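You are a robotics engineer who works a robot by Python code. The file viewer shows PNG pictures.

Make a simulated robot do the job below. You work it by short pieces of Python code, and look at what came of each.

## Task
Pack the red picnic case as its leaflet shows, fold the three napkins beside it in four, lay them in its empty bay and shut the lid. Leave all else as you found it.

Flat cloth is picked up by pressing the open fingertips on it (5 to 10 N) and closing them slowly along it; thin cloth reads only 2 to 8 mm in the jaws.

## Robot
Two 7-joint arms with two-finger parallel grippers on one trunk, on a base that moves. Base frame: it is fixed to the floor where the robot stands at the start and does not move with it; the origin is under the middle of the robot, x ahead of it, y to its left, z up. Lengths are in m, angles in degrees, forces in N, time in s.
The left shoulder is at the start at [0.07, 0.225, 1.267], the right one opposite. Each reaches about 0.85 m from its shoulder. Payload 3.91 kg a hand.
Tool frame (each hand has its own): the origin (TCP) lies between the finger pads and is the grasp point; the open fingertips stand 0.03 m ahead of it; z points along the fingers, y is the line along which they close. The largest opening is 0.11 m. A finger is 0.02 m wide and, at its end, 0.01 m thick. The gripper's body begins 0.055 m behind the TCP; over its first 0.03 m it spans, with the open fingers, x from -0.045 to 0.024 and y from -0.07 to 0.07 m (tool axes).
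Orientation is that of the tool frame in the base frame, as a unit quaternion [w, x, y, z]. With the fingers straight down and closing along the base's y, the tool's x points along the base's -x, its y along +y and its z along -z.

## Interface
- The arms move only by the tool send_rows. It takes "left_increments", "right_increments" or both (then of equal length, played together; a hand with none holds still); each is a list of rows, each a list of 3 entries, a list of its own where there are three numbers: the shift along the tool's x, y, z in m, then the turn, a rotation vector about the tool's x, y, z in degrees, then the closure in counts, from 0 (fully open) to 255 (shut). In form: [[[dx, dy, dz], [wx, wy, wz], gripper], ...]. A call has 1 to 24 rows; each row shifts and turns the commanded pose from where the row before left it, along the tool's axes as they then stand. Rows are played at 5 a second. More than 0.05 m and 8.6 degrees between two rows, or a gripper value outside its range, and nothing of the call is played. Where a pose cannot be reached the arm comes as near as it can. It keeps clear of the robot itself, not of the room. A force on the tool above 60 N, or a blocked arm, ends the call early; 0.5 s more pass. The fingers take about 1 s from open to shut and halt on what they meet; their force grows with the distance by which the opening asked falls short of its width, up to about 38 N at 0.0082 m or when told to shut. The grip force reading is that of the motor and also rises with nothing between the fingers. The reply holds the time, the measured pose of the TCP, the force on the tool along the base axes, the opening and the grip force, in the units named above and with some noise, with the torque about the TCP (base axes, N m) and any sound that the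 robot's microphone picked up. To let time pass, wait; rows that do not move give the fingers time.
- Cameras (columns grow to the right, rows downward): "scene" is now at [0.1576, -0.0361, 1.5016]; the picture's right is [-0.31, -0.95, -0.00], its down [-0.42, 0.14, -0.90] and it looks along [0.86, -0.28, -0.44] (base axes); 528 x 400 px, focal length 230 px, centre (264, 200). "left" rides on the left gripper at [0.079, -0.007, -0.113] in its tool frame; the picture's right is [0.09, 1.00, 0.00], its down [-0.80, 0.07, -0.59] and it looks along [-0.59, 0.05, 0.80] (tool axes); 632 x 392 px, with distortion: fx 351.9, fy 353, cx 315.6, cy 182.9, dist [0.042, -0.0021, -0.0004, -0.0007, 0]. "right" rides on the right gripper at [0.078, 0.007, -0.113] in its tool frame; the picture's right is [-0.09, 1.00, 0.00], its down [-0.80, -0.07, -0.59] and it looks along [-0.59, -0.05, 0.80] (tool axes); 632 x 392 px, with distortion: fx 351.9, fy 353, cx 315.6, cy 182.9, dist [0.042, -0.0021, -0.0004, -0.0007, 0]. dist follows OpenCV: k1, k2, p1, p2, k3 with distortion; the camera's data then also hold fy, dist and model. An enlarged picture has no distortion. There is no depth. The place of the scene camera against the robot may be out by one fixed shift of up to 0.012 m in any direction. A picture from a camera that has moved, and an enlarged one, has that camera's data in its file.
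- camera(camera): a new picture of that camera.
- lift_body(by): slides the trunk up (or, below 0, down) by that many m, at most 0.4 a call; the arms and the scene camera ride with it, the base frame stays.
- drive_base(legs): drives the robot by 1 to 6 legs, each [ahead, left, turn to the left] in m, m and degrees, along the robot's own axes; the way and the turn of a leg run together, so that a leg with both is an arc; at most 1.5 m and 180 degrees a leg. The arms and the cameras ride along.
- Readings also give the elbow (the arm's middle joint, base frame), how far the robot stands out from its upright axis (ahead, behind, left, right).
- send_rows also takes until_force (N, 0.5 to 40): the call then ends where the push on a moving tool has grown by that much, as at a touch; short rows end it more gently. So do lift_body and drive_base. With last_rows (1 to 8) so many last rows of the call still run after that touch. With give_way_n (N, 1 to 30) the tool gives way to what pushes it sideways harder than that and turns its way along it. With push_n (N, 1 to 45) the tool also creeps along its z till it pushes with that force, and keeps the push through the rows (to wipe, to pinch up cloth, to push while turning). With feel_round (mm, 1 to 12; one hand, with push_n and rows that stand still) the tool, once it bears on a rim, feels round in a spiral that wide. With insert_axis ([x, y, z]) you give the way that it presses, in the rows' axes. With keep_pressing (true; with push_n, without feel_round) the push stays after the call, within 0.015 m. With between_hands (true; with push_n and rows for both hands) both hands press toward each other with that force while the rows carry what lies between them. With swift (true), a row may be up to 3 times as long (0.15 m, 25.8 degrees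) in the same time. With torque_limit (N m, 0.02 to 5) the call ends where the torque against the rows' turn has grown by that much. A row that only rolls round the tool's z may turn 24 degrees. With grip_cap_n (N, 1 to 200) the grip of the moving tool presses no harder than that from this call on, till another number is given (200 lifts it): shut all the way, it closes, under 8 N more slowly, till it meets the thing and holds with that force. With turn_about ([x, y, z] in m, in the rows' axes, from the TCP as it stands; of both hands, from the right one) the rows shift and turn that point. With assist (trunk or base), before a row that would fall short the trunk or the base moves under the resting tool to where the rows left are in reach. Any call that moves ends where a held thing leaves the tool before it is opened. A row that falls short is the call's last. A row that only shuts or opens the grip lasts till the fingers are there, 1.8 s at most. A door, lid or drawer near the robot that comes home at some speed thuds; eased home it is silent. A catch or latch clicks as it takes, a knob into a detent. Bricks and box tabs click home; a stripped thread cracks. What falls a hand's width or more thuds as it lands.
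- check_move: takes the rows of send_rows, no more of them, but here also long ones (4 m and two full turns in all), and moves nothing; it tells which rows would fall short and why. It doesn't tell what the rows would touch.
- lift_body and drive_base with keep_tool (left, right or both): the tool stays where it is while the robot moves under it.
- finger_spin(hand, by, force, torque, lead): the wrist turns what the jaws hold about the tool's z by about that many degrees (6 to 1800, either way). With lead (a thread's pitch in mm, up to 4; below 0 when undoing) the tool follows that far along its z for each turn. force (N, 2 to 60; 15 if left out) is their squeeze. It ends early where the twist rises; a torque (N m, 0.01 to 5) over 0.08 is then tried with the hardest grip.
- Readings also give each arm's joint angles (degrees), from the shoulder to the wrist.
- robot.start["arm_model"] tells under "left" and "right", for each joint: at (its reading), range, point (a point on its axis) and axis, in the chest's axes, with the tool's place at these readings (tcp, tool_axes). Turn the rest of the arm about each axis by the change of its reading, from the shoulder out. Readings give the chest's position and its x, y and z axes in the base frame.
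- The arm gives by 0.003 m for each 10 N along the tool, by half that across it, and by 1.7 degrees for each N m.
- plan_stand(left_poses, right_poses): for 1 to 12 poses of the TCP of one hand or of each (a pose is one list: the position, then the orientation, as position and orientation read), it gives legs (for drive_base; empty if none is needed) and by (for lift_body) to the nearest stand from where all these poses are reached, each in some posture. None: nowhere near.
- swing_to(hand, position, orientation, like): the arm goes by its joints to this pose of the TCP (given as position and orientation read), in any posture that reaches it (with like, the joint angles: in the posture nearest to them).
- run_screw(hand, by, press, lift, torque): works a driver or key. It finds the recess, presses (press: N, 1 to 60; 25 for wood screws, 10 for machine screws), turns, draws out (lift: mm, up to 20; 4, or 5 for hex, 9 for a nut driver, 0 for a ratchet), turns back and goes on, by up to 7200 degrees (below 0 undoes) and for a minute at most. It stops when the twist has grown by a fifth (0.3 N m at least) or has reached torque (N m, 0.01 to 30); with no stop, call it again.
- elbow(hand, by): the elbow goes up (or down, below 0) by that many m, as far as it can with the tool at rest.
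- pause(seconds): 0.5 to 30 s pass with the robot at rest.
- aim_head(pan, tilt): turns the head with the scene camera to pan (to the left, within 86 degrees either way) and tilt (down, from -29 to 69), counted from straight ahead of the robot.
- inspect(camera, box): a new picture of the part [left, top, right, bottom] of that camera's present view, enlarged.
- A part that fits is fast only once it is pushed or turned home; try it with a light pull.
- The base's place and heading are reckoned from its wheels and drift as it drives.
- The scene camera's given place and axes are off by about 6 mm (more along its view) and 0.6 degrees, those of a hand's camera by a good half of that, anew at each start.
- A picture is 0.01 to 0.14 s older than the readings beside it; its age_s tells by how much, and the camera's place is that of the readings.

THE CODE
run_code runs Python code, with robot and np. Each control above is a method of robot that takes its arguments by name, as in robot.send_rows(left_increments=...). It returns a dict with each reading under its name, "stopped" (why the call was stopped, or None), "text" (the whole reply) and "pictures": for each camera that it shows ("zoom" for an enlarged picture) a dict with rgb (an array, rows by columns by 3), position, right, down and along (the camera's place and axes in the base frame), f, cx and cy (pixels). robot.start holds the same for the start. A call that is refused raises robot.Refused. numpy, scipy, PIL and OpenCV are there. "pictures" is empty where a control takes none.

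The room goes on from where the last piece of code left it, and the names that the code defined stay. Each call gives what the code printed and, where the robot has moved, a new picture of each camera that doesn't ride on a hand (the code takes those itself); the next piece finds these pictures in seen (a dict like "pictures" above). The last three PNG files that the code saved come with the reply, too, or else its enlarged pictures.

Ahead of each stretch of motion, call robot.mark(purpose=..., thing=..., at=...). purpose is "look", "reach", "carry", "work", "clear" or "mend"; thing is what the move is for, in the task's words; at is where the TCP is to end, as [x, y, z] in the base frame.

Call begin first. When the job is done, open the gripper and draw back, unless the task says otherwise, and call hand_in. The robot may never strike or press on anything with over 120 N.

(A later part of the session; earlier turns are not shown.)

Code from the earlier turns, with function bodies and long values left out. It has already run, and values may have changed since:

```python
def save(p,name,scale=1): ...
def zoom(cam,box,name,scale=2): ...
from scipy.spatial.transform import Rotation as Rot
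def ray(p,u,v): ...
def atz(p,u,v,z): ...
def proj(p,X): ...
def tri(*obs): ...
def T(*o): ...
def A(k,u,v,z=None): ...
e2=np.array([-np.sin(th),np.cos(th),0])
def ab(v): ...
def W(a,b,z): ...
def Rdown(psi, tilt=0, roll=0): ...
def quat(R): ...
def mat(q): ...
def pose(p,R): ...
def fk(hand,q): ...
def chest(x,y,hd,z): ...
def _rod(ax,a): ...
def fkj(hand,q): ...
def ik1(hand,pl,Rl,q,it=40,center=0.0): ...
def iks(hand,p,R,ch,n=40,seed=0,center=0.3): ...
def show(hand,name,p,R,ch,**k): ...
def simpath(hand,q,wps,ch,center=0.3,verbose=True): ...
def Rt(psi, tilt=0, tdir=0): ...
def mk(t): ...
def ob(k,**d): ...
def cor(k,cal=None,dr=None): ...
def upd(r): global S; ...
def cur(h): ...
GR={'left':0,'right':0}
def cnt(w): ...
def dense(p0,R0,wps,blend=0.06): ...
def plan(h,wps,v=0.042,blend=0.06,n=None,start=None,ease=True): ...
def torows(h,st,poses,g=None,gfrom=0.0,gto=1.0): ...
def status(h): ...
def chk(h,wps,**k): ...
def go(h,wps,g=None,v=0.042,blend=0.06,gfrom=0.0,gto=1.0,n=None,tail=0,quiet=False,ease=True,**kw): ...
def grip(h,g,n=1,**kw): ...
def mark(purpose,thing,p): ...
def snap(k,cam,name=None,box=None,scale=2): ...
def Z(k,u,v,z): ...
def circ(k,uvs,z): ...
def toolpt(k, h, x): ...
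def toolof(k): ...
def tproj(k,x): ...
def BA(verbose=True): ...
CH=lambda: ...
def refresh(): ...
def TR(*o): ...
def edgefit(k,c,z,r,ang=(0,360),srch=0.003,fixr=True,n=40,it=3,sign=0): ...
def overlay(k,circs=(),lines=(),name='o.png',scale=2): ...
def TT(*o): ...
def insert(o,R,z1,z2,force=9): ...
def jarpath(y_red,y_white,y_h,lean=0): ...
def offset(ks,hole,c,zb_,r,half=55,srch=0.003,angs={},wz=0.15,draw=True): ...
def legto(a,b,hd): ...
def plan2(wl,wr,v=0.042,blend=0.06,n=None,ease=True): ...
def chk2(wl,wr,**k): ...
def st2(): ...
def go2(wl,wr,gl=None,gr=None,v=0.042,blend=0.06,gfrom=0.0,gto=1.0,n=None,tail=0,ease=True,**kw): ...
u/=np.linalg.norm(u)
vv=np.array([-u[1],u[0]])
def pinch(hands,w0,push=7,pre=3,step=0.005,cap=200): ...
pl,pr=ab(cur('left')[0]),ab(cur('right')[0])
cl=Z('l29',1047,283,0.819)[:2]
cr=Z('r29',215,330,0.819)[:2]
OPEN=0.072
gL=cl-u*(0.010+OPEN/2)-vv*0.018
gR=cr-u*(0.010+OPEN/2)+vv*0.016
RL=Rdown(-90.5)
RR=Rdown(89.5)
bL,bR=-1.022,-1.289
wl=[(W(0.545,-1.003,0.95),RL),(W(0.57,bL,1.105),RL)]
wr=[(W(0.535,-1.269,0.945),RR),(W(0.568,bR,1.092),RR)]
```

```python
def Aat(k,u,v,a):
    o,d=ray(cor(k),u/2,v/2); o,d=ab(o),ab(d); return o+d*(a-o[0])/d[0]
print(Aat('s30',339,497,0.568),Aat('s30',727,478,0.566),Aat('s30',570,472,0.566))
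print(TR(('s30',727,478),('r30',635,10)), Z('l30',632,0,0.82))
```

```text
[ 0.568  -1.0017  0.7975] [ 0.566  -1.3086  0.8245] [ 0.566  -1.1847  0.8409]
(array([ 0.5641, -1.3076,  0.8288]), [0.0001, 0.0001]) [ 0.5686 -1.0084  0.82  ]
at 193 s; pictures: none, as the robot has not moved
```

```python
wl=[(W(0.555,bL,1.122),RL,0.008),(W(0.53,bL,1.098),RL),(W(0.385,bL,0.957),RL)]; wr=[(W(0.555,bR,1.097),RR,0.008),(W(0.53,bR,1.072),RR),(W(0.385,bR,0.932),RR)]
if chk2(wl,wr):
    go2(wl,wr,v=0.022)
    snap('l31','left','l.png'); snap('r31','right','r.png'); snap('s31','scene','z1.png',[190,200,350,321])
```

```text
check: 8 every row is in reach
l t 196.3 pos [ 0.3846 -1.0225  0.9571] F [2.2, 0.6, 2.1] w 0.0021 gf 37.9 q [78, 26, -124, 110, -56, -23, 80]
r t 196.3 pos [ 0.3848 -1.2891  0.9324] F [1.5, 1.2, 0.8] w 0.002 gf 37.8 q [72, 42, -121, 110, -52, -26, 62]
at 197 s; pictures: scene, l.png, r.png, z1.png
```

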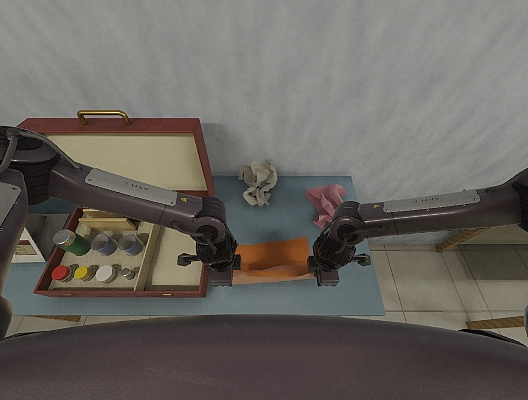

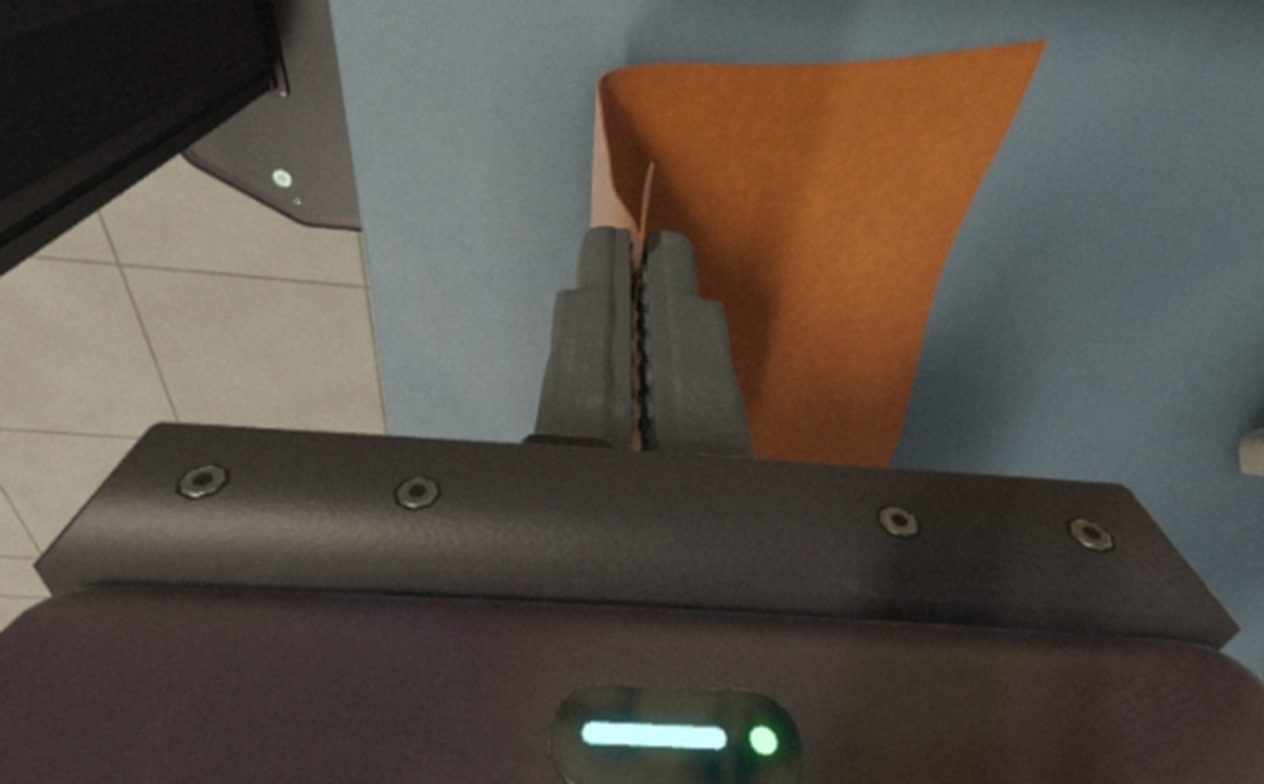

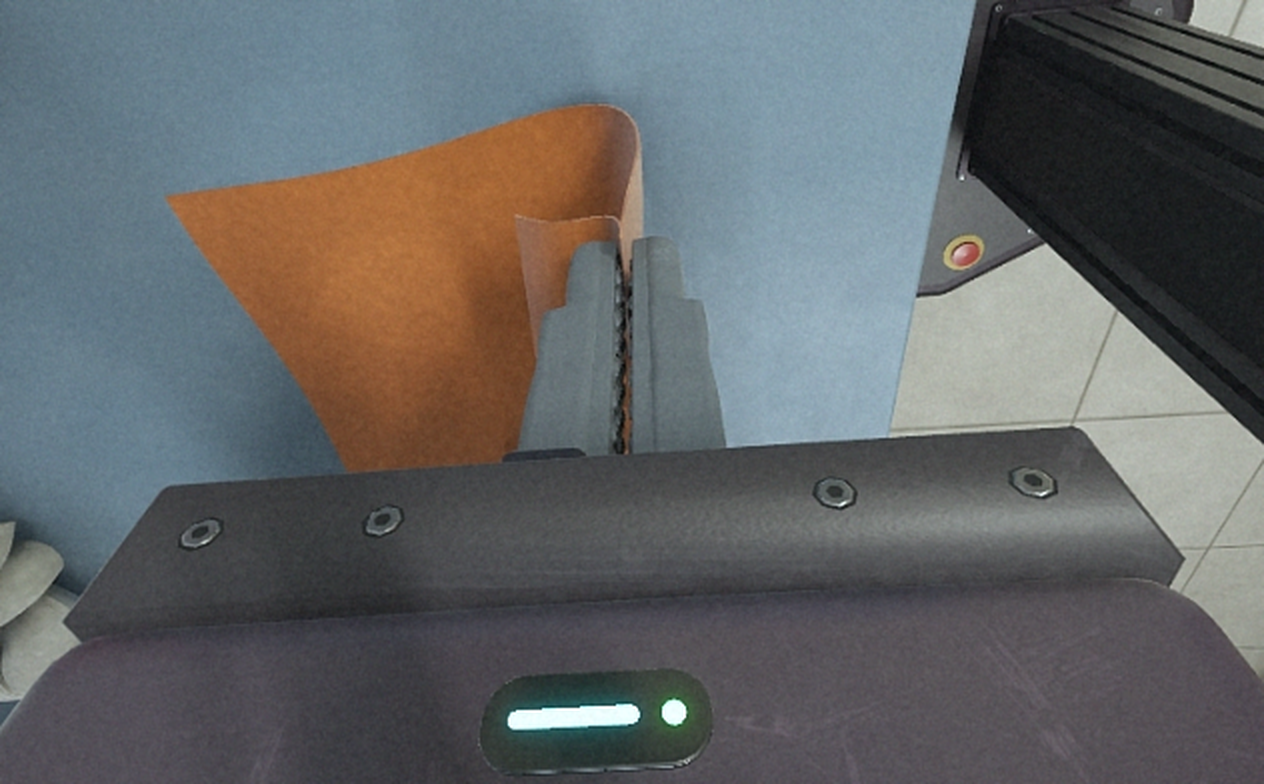

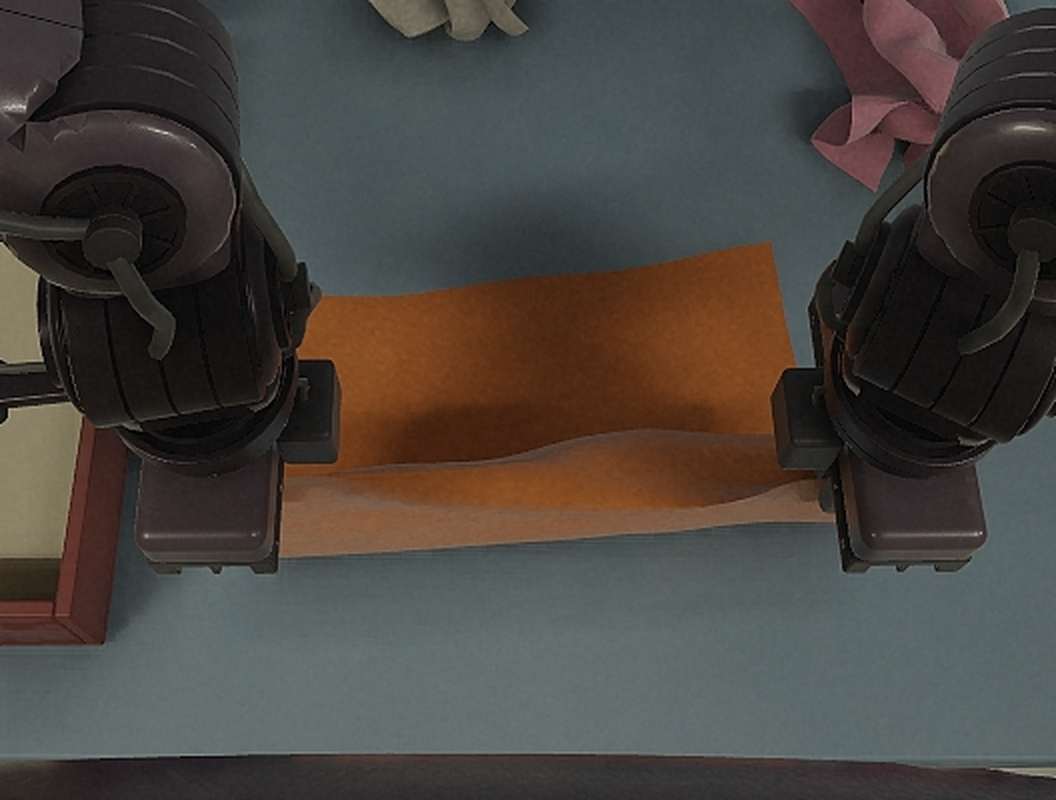

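```python
fl=Z('l31',1046,40,0.82); fr=Z('r31',166,197,0.82); print(fl,fr,Z('s31',771,242,0.82),np.linalg.norm(fl-fr))
print('left edge',[Z('l31',*uv,0.82) for uv in [(900,58),(750,64),(630,66)]],'bend',Z('l31',599,82,0.828))
print('right edge',[Z('r31',*uv,0.82) for uv in [(320,173),(450,140),(580,104)]],'bend',Z('r31',637,125,0.828))
print('flapL',Z('l31',652,160,0.91),'flapR',Z('r31',515,213,0.89))
print('crease scene',Z('s31',285,557,0.83),Z('s31',825,523,0.83))
```

```text
[ 0.5157 -0.9878  0.82  ] [ 0.5407 -1.2897  0.82  ] [ 0.5405 -1.2888  0.82  ] 0.30290998705576483
left edge [array([ 0.4706, -0.9962,  0.82  ]), array([ 0.4217, -1.0016,  0.82  ]), array([ 0.382 , -1.0054,  0.82  ])] bend [ 0.3721 -1.0091  0.828 ]
right edge [array([ 0.4872, -1.2934,  0.82  ]), array([ 0.4419, -1.3004,  0.82  ]), array([ 0.3984, -1.3077,  0.82  ])] bend [ 0.381 -1.302  0.828]
flapL [ 0.3866 -1.0034  0.91  ] flapR [ 0.4111 -1.3034  0.89  ]
crease scene [ 0.3736 -1.0255  0.83  ] [ 0.3846 -1.2959  0.83  ]
at 197 s; pictures: none, as the robot has not moved
```

```python
def foldtargets(fl,fr,dl,dr,il,ir):
    v=(fl-fr)[:2]; v=v/np.linalg.norm(v); n=np.array([v[1],-v[0]]); an=np.degrees(np.arctan2(n[1],n[0]))
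    return fl[:2]-dl*n-il*v, fr[:2]-dr*n+ir*v, n, an
tl,tr,nn,an=foldtargets(fl,fr,0.056,0.067,0.018,0.016); print(tl,tr,an)
RL=Rdown(-90+an); RR=Rdown(90+an)
wl=[(W(*(tl-0.04*nn),0.93),RL,0.02),(W(*(tl+0.016*nn),0.885),RL,0.006),(W(*tl,0.859),RL)]
wr=[(W(*(tr-0.04*nn),0.92),RR,0.02),(W(*(tr+0.018*nn),0.892),RR,0.006),(W(*tr,0.859),RR)]
if chk2(wl,wr):
    go2(wl,wr,v=0.016)
    snap('l32','left','l.png'); snap('r32','right','r.png'); snap('s32','scene','z1.png',[190,200,350,321])
```

```text
[ 0.4613 -1.0104] [ 0.4726 -1.2793] 4.7403357617030535
check: 5 every row is in reach
l t 199.3 pos [ 0.4611 -1.0095  0.8597] F [1.2, -1.2, 3.7] w 0.0021 gf 37.6 q [69, 20, -126, 82, -44, -14, 69]
r t 199.3 pos [ 0.4732 -1.2797  0.8591] F [0.0, 2.2, 0.8] w 0.002 gf 37.9 q [66, 28, -120, 82, -45, -15, 47]
at 199 s; pictures: scene, l.png, r.png, z1.png
```

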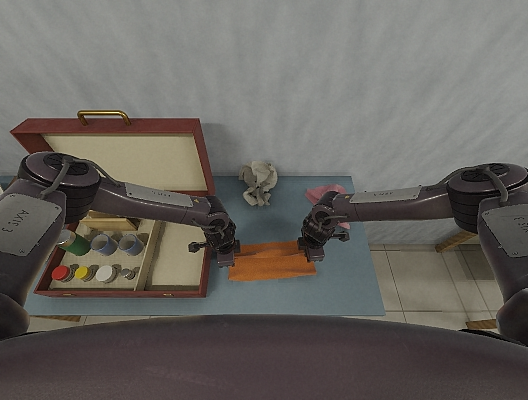

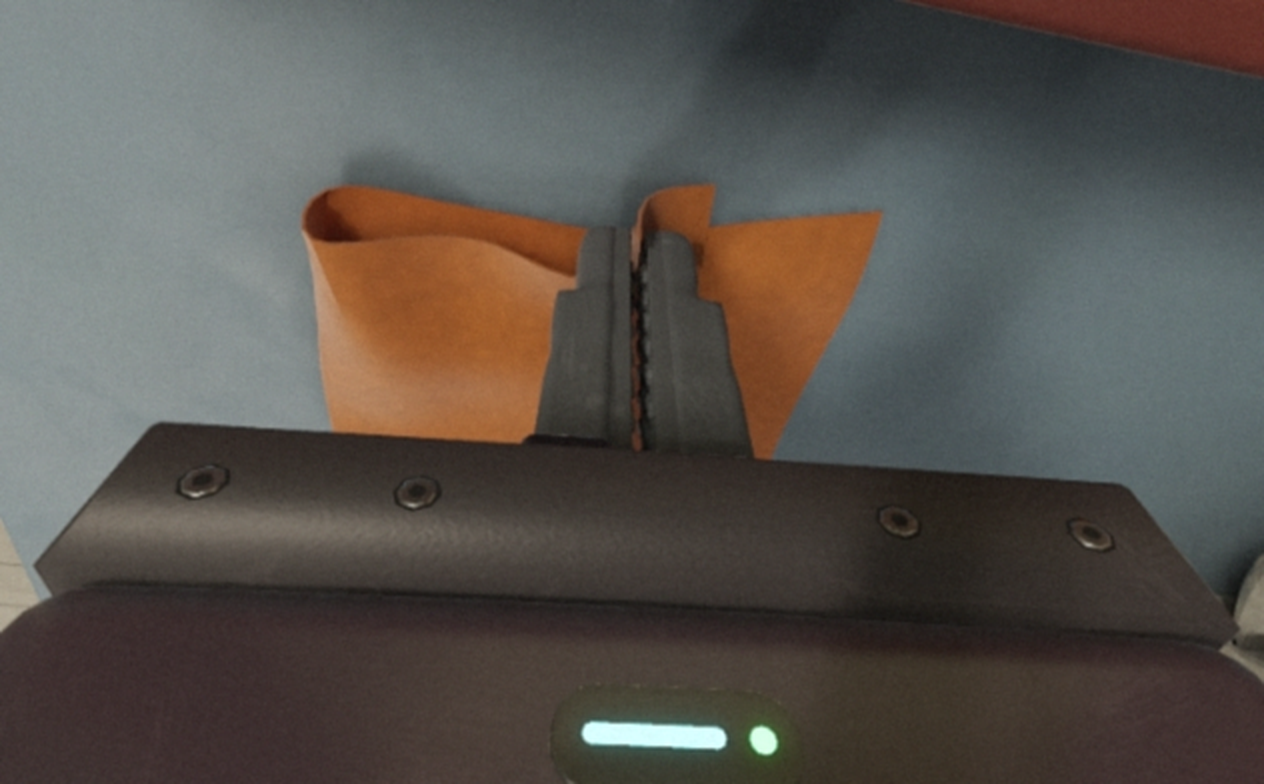

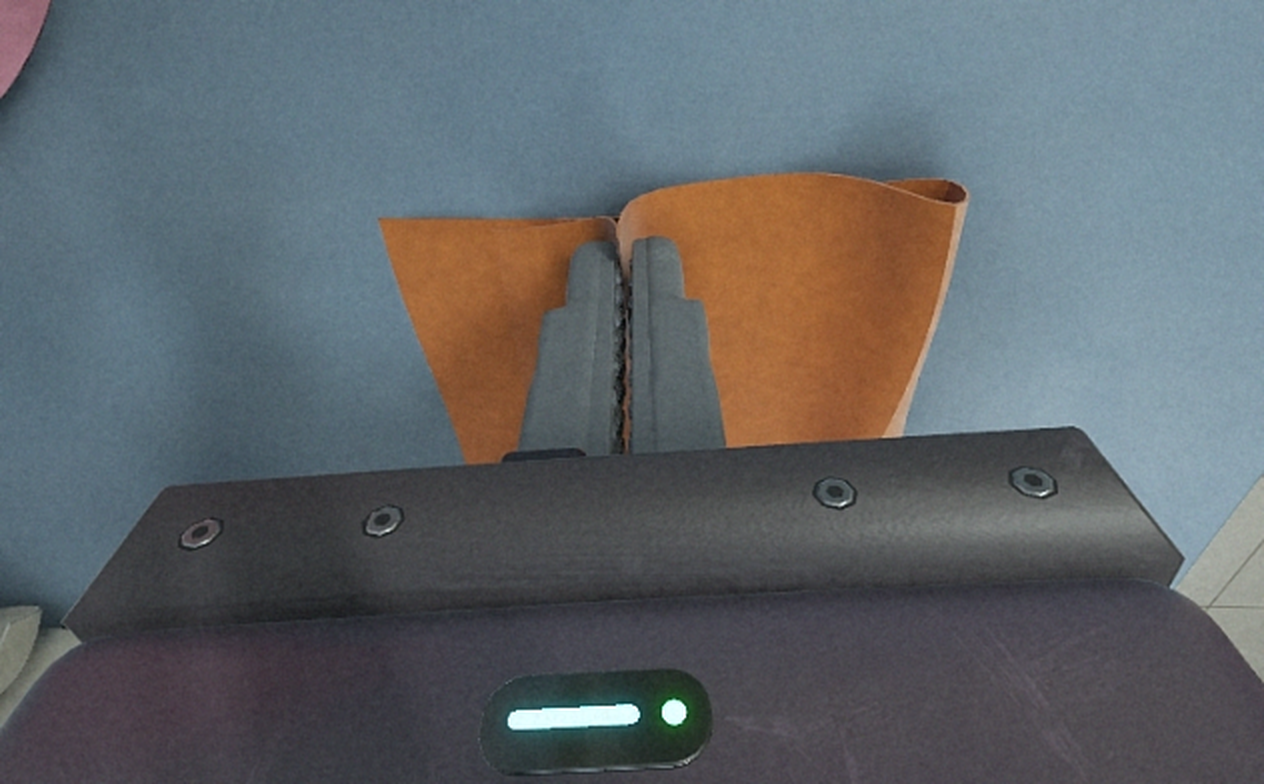

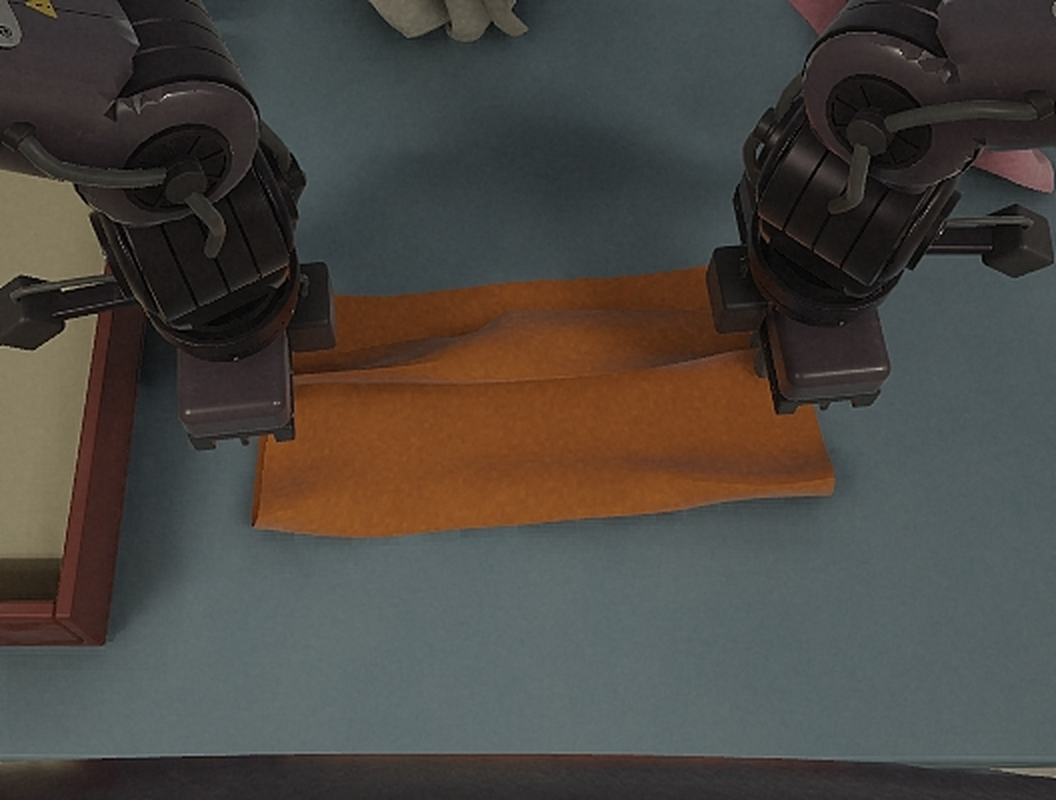

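```python
mark('clear','orange napkin',W(0.48,-1.01,0.95))
go2([(W(*(tl+0.02*nn),0.858),RL)],[(W(*(tr+0.02*nn),0.858),RR)],cnt(0.046),cnt(0.046),n=5,ease=False)
go2([(W(*(tl+0.025*nn),0.93),RL)],[(W(*(tr+0.025*nn),0.93),RR)],v=0.025)
snap('l33','left','l.png'); snap('r33','right','r.png'); snap('s33','scene','z1.png',[190,200,350,321])
```

```text
l t 201.0 pos [ 0.4808 -1.0089  0.8574] F [0.6, 1.6, 1.3] w 0.0459 gf 0.0 q [68, 19, -124, 78, -46, -12, 66]
r t 201.0 pos [ 0.4925 -1.277   0.8588] F [0.5, -1.3, 0.2] w 0.046 gf 0.0 q [66, 26, -120, 77, -47, -13, 46]
l t 202.1 pos [ 0.4868 -1.008   0.9303] F [1.2, 1.1, -0.3] w 0.0459 gf 0.0 q [76, 25, -120, 90, -54, -13, 71]
r t 202.1 pos [ 0.4982 -1.2786  0.93  ] F [1.3, -0.3, 0.8] w 0.046 gf 0.1 q [74, 32, -117, 89, -54, -13, 51]
at 202 s; pictures: scene, l.png, r.png, z1.png
```

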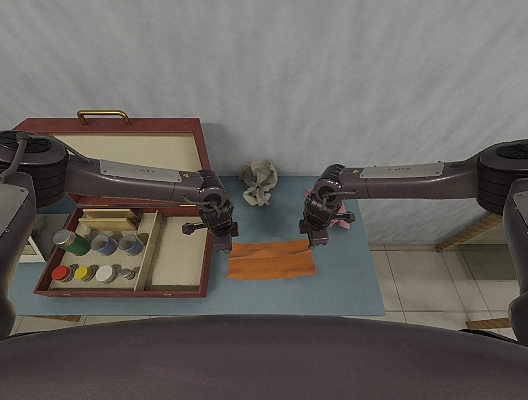

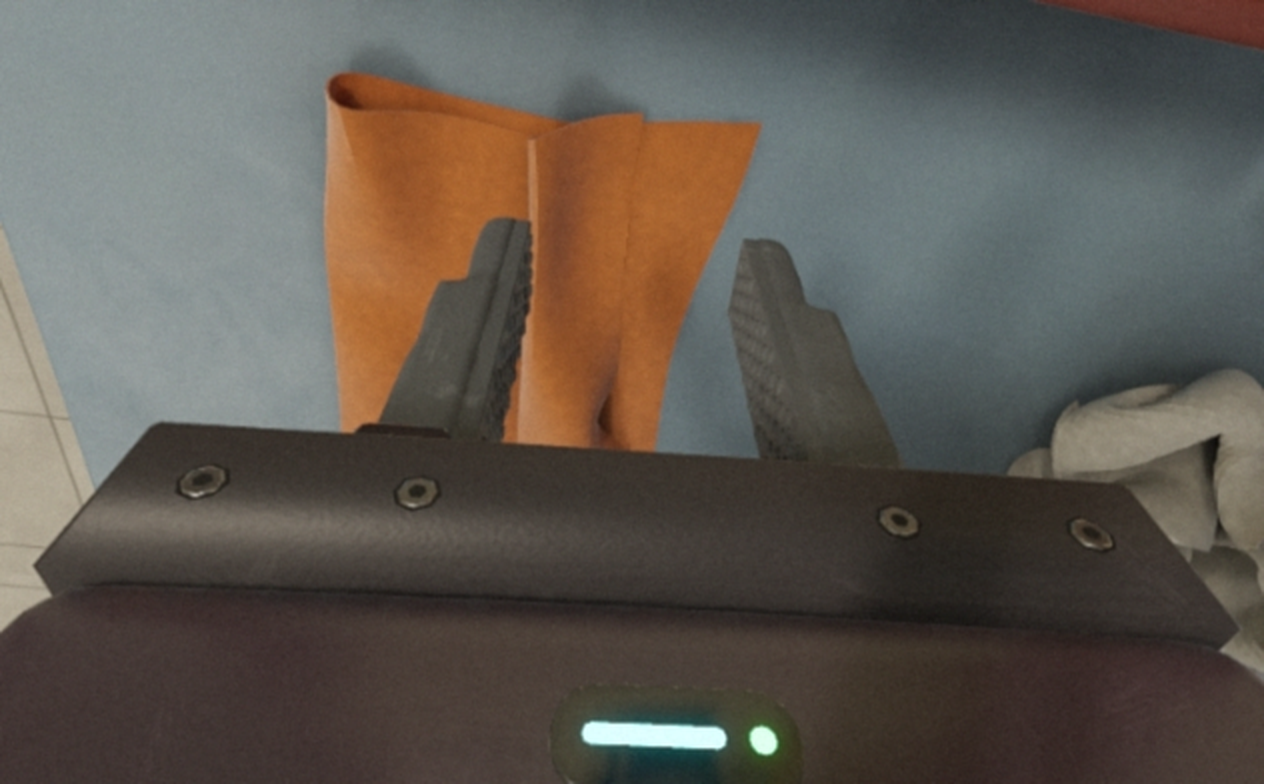

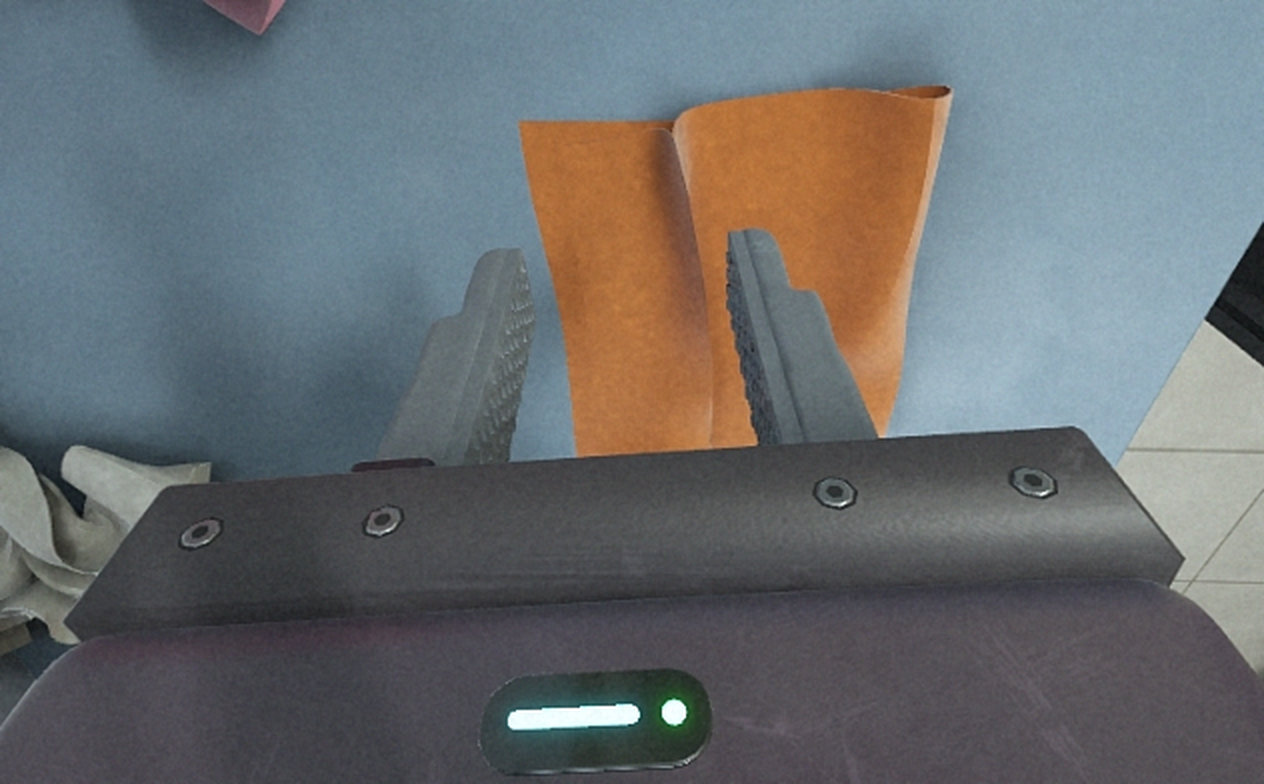

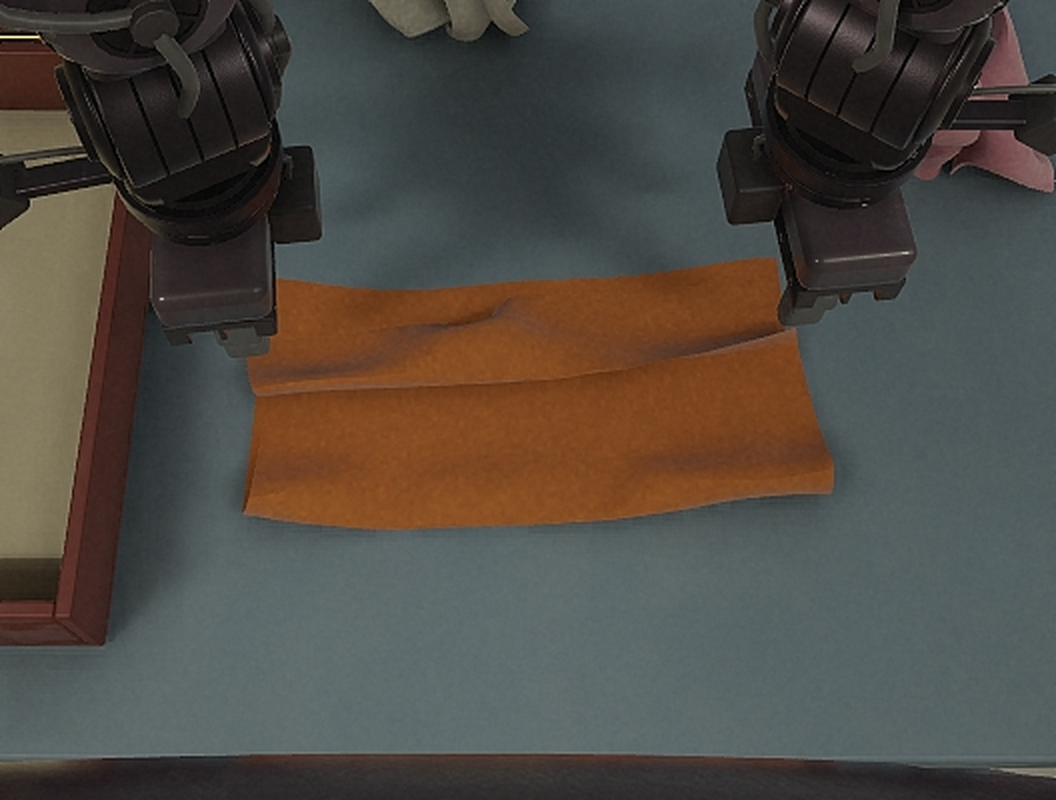

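```python
snap('l33a','left','l.png',[150,20,400,175]); snap('r33a','right','r.png',[240,20,490,175]); snap('s33a','scene','z1.png',[222,222,322,298])
```

```text
at 202 s; pictures: l.png, r.png, z1.png
```

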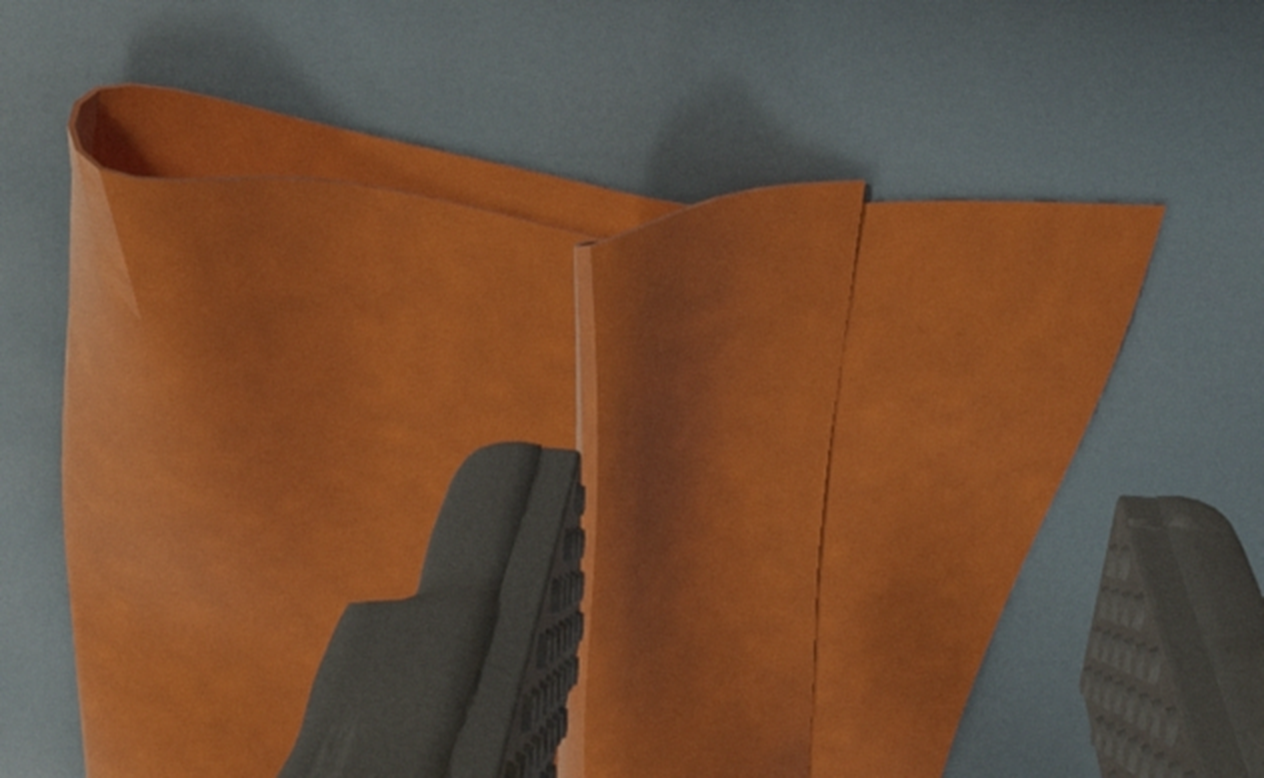

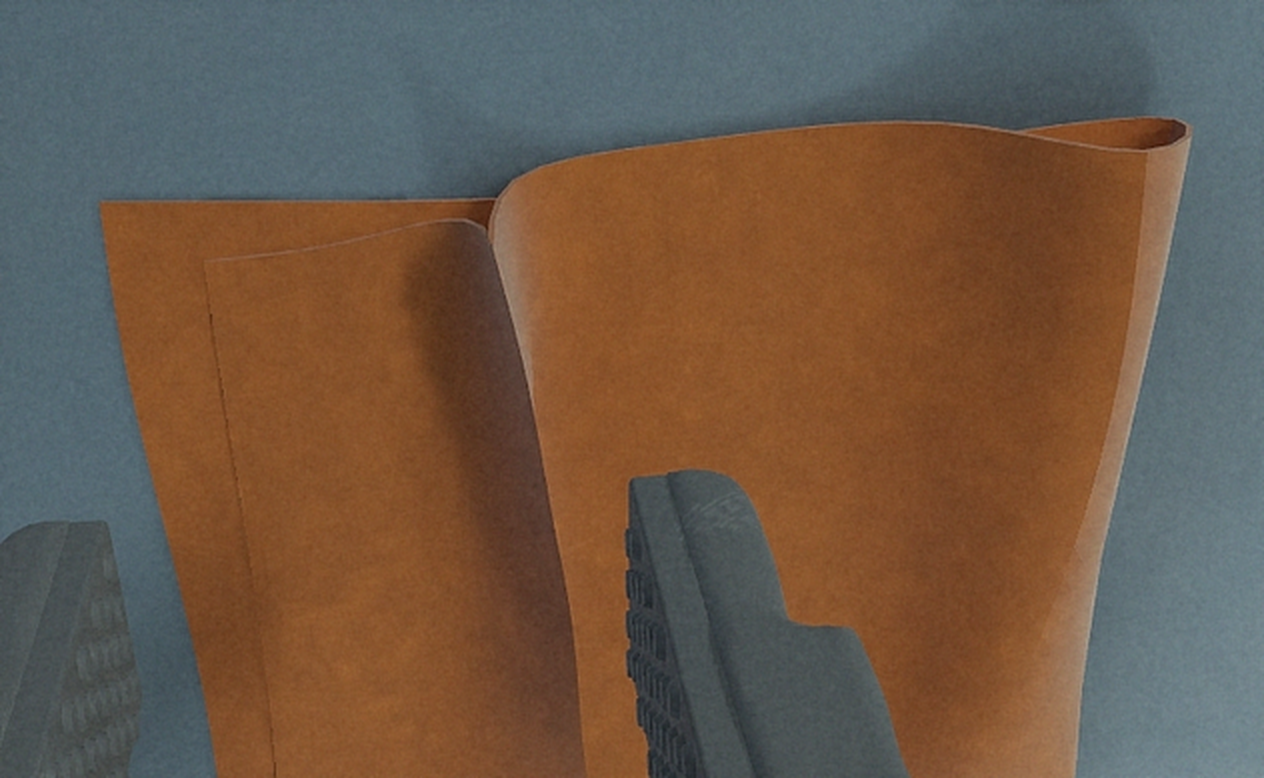

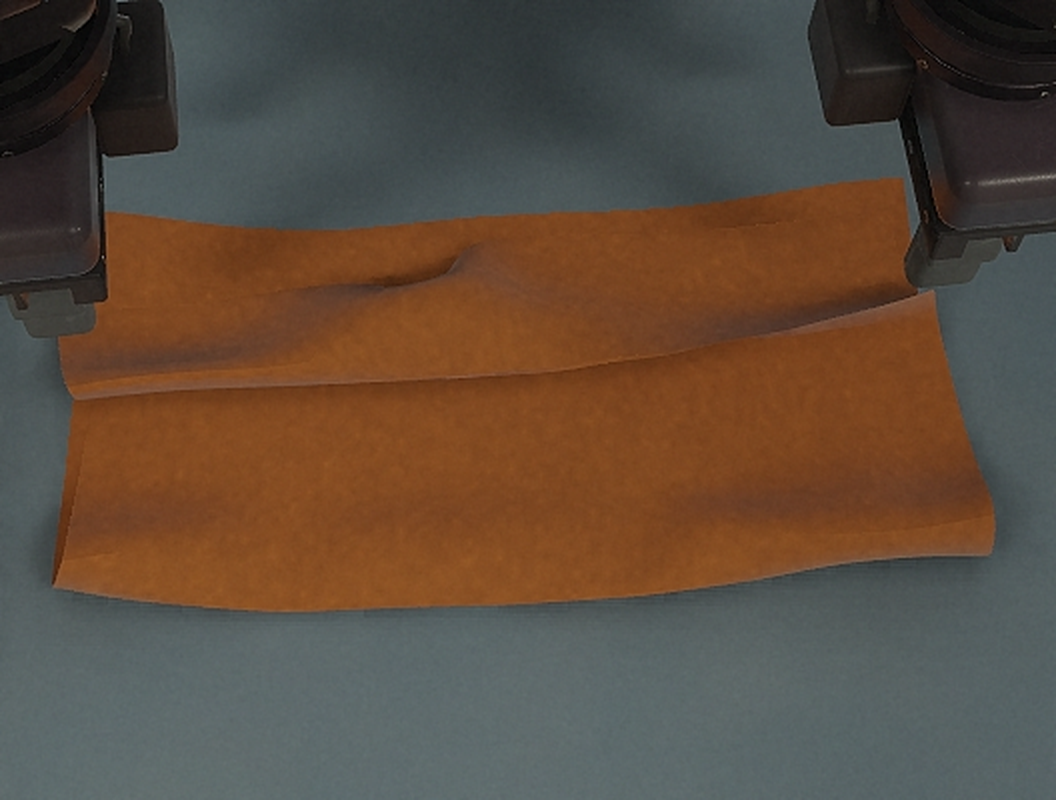

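```python
print('L top',Z('l33a',865,181,0.823),'ridge',Z('l33a',583,243,0.835),'bot',Z('l33a',1165,205,0.82),'crease',Z('l33a',68,130,0.828))
print('R top',Z('r33a',205,260,0.823),'ridge',Z('r33a',490,235,0.826),Z('r33a',530,400,0.845),'bot',Z('r33a',100,202,0.82),'crease',Z('r33a',1192,130,0.828))
print(TR(('l33a',583,243),('s33a',76,399)),TR(('r33a',517,345),('s33a',932,292)))
print([Z('s33a',*uv,0.825) for uv in [(300,610),(520,604),(750,580),(340,231),(480,216),(700,207),(470,248)]])
```

```text
L top [ 0.4876 -0.9959  0.823 ] ridge [ 0.4557 -1.0052  0.835 ] bot [ 0.5247 -0.9931  0.82  ] crease [ 0.3955 -1.0052  0.828 ]
R top [ 0.5199 -1.2851  0.823 ] ridge [ 0.4843 -1.2891  0.826 ] [ 0.48   -1.2756  0.845 ] bot [ 0.5329 -1.2915  0.82  ] crease [ 0.4018 -1.3018  0.828 ]
(array([ 0.4553, -1.0069,  0.8302]), [0.0001, 0.0001]) (array([ 0.4804, -1.2869,  0.8524]), [0.0026, 0.0026])
[array([ 0.3877, -1.081 ,  0.825 ]), array([ 0.3881, -1.1507,  0.825 ]), array([ 0.3941, -1.2242,  0.825 ]), array([ 0.5138, -1.0933,  0.825 ]), array([ 0.5183, -1.1416,  0.825 ]), array([ 0.5201, -1.2178,  0.825 ]), array([ 0.5068, -1.1379,  0.825 ])]
at 202 s; pictures: none, as the robot has not moved
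```

```python
mark('mend','orange napkin, pleat',W(0.46,-1.025,0.855))
RLr=Rdown(-90+an,0,0); 
# roll so that the near finger is a little lower
RLr=Rot.from_rotvec(-e2*np.radians(3)).as_matrix()@RL; print(ab(RLr[:,1]),ab(RLr[:,2]))
sl=np.array([0.4595,-1.027]); sr=np.array([0.4855,-1.268])
go2([(W(*sl,0.89),RLr),(W(*sl,0.862),RLr)],[(W(*sr,0.89),RR),(W(*sr,0.860),RR)],cnt(0.028),cnt(0.037),v=0.02,gto=0.5,blend=0.01)
def pressrows(spec,push,pre=4,n=10):
    # spec: hand -> (end position ab, end R, end width); the height is left to the push
    kw={}
    for h,(pe,Re,w) in spec.items():
        p0,R0=cur(h); st,ps=plan(h,[(W(pe[0],pe[1],p0[2]),Re)],n=n,ease=False)
        kw[h+'_increments']=[[[0,0,0],[0,0,0],GR[h]]]*pre+torows(h,st,ps,cnt(w)); GR[h]=cnt(w)
    upd(robot.send_rows(**kw,push_n=push)); st2()
pressrows({'left':(sl+0.005*nn,RL,0.087),'right':(sr-0.004*nn,RR,0.075)},6,pre=6,n=10)
snap('l34','left','l.png'); snap('r34','right','r.png'); snap('s34','scene','z1.png',[222,222,322,298])
```

```text
[0.9952 0.0826 0.0522] [ 0.0523 -0.     -0.9986]
l t 203.7 pos [ 0.4591 -1.0275  0.8619] F [-0.2, 0.1, 2.1] w 0.0279 gf 0.0 q [68, 19, -125, 83, -44, -19, 70]
r t 203.7 pos [ 0.4851 -1.2678  0.859 ] F [0.0, -0.6, 0.9] w 0.037 gf 0.0 q [66, 25, -120, 78, -46, -13, 48]
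l t 207.2 pos [ 0.4639 -1.0269  0.8521] F [0.4, -0.5, 3.3] w 0.0867 gf 0.1 q [66, 17, -124, 78, -46, -15, 68]
r t 207.2 pos [ 0.4829 -1.2668  0.8522] F [1.1, -0.4, 6.2] w 0.0746 gf 0.2 q [65, 25, -120, 77, -46, -14, 47]
at 207 s; pictures: scene, l.png, r.png, z1.png
```

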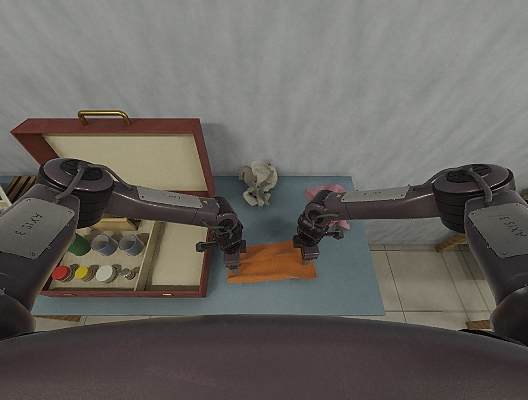

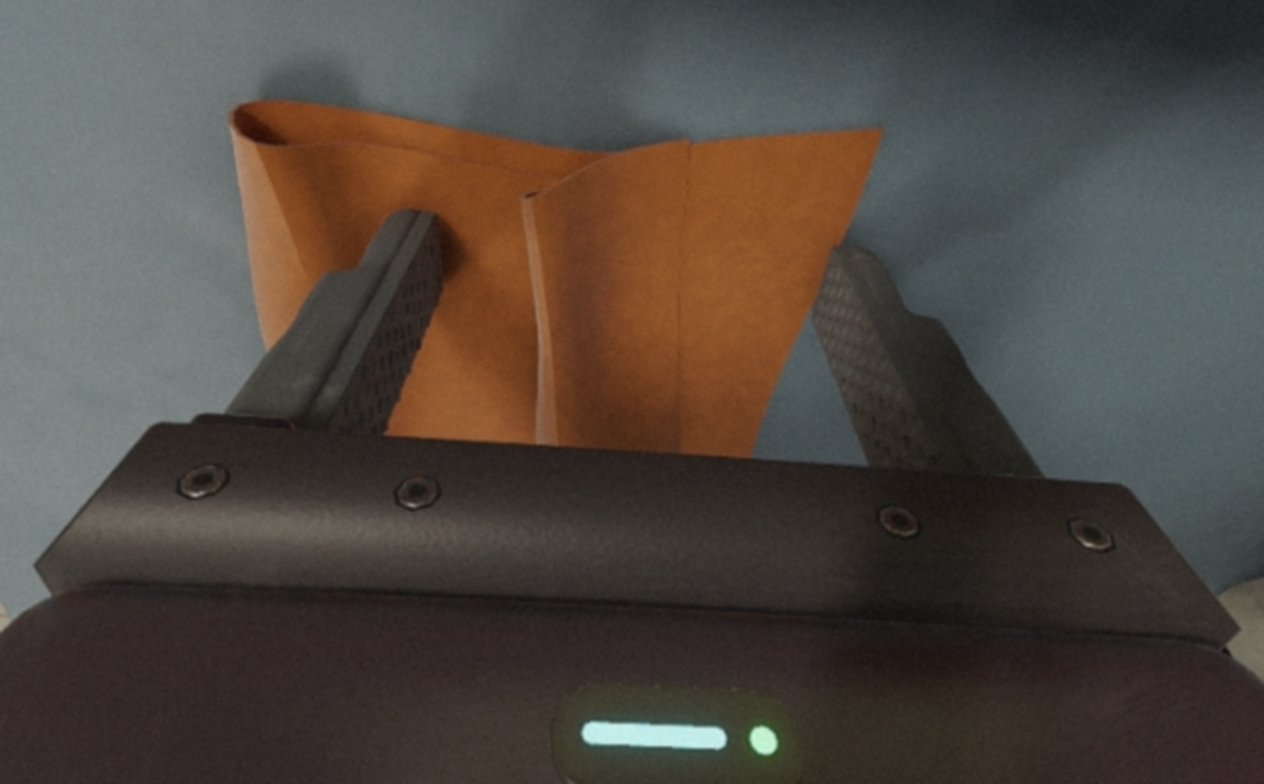

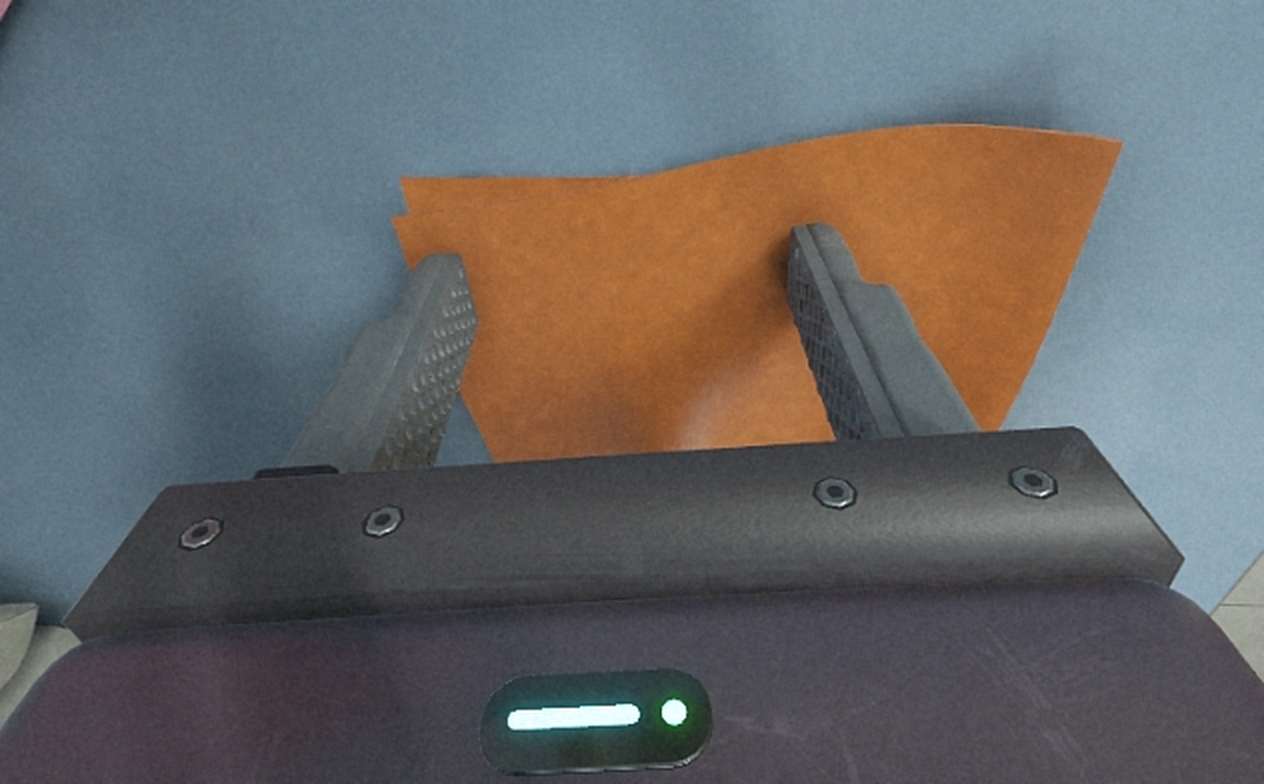

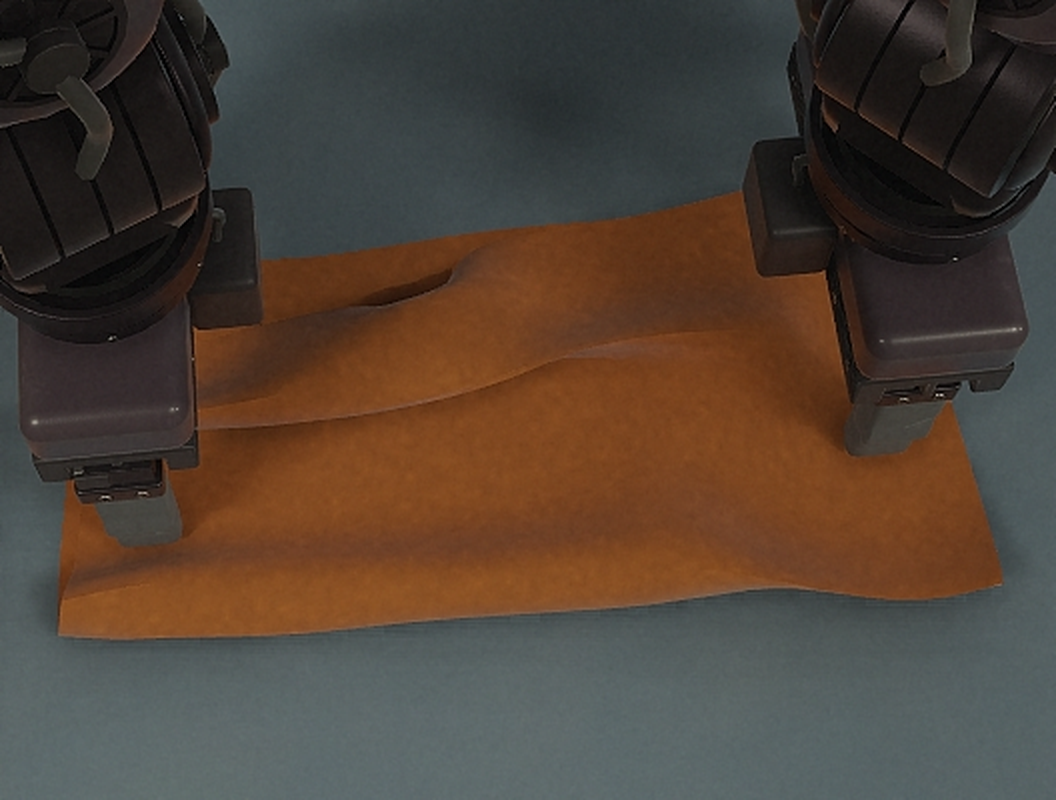

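```python
rg_=Z('l34',528,197,0.83); tc=Z('l34',690,141,0.823); bc=Z('l34',883,128,0.82); print(rg_,tc,bc,Z('l34',230,118,0.828))
sl=np.array([(rg_[0]-0.008+tc[0]-0.010)/2,-1.030]); w0=tc[0]-0.010-(rg_[0]-0.008); print(sl,w0)
pl=ab(cur('left')[0])
go('left',[(W(pl[0],pl[1],0.878),RL),(W(*sl,0.882),RL),(W(*sl,0.882),RL)][:2],v=0.012,blend=0.006)
go('left',[(W(*sl,0.88),RL)],g=cnt(w0),n=3,quiet=True)
go('left',[(W(*sl,0.859),RL)],v=0.012)
snap('l35','left','r.png',[150,20,500,237])
pressrows({'left':(sl+0.020*nn,RL,w0+0.056)},6,pre=6,n=10)
snap('l34','left','l.png'); snap('s34','scene','z1.png',[222,222,322,298])
```

```text
[ 0.4387 -1.0104  0.83  ] [ 0.4692 -0.9961  0.823 ] [ 0.5077 -0.9881  0.82  ] [ 0.3825 -1.0056  0.828 ]
[ 0.4449 -1.03  ] 0.028581456377486325
left t 208.5 pos [ 0.4457 -1.0299  0.8808] F [1.9, 1.3, 1.0] w 0.0867 gf 0.1 q [68.6, 20.1, -122.2, 86.8, -49.4, -18.2, 71.8] E [ 0.412 -0.808  1.327] stop None
    ["left joints allow a turn about the tool's z of: [260.0, -280.0]"]
    err mm [ 0.8  0.1 -1.2] deg 0.32
left t 210.7 pos [ 0.4455 -1.0305  0.8595] F [0.4, 1.4, 2.2] w 0.029 gf 0.2 q [66.0, 18.8, -123.0, 82.9, -46.5, -18.3, 69.1] E [ 0.409 -0.814  1.314] stop None
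    ["left joints allow a turn about the tool's z of: [260.0, -270.0]"]
    err mm [ 0.5 -0.5  0.5] deg 0.47
l t 214.4 pos [ 0.4648 -1.029   0.852 ] F [-1.4, -1.0, 5.4] w 0.0839 gf 0.1 q [65, 17, -122, 77, -47, -15, 67]
r t 214.4 pos [ 0.4828 -1.2668  0.8522] F [1.1, -0.3, 5.7] w 0.0746 gf 0.1 q [65, 25, -120, 77, -46, -14, 47]
at 214 s; pictures: scene, r.png, l.png, z1.png
```

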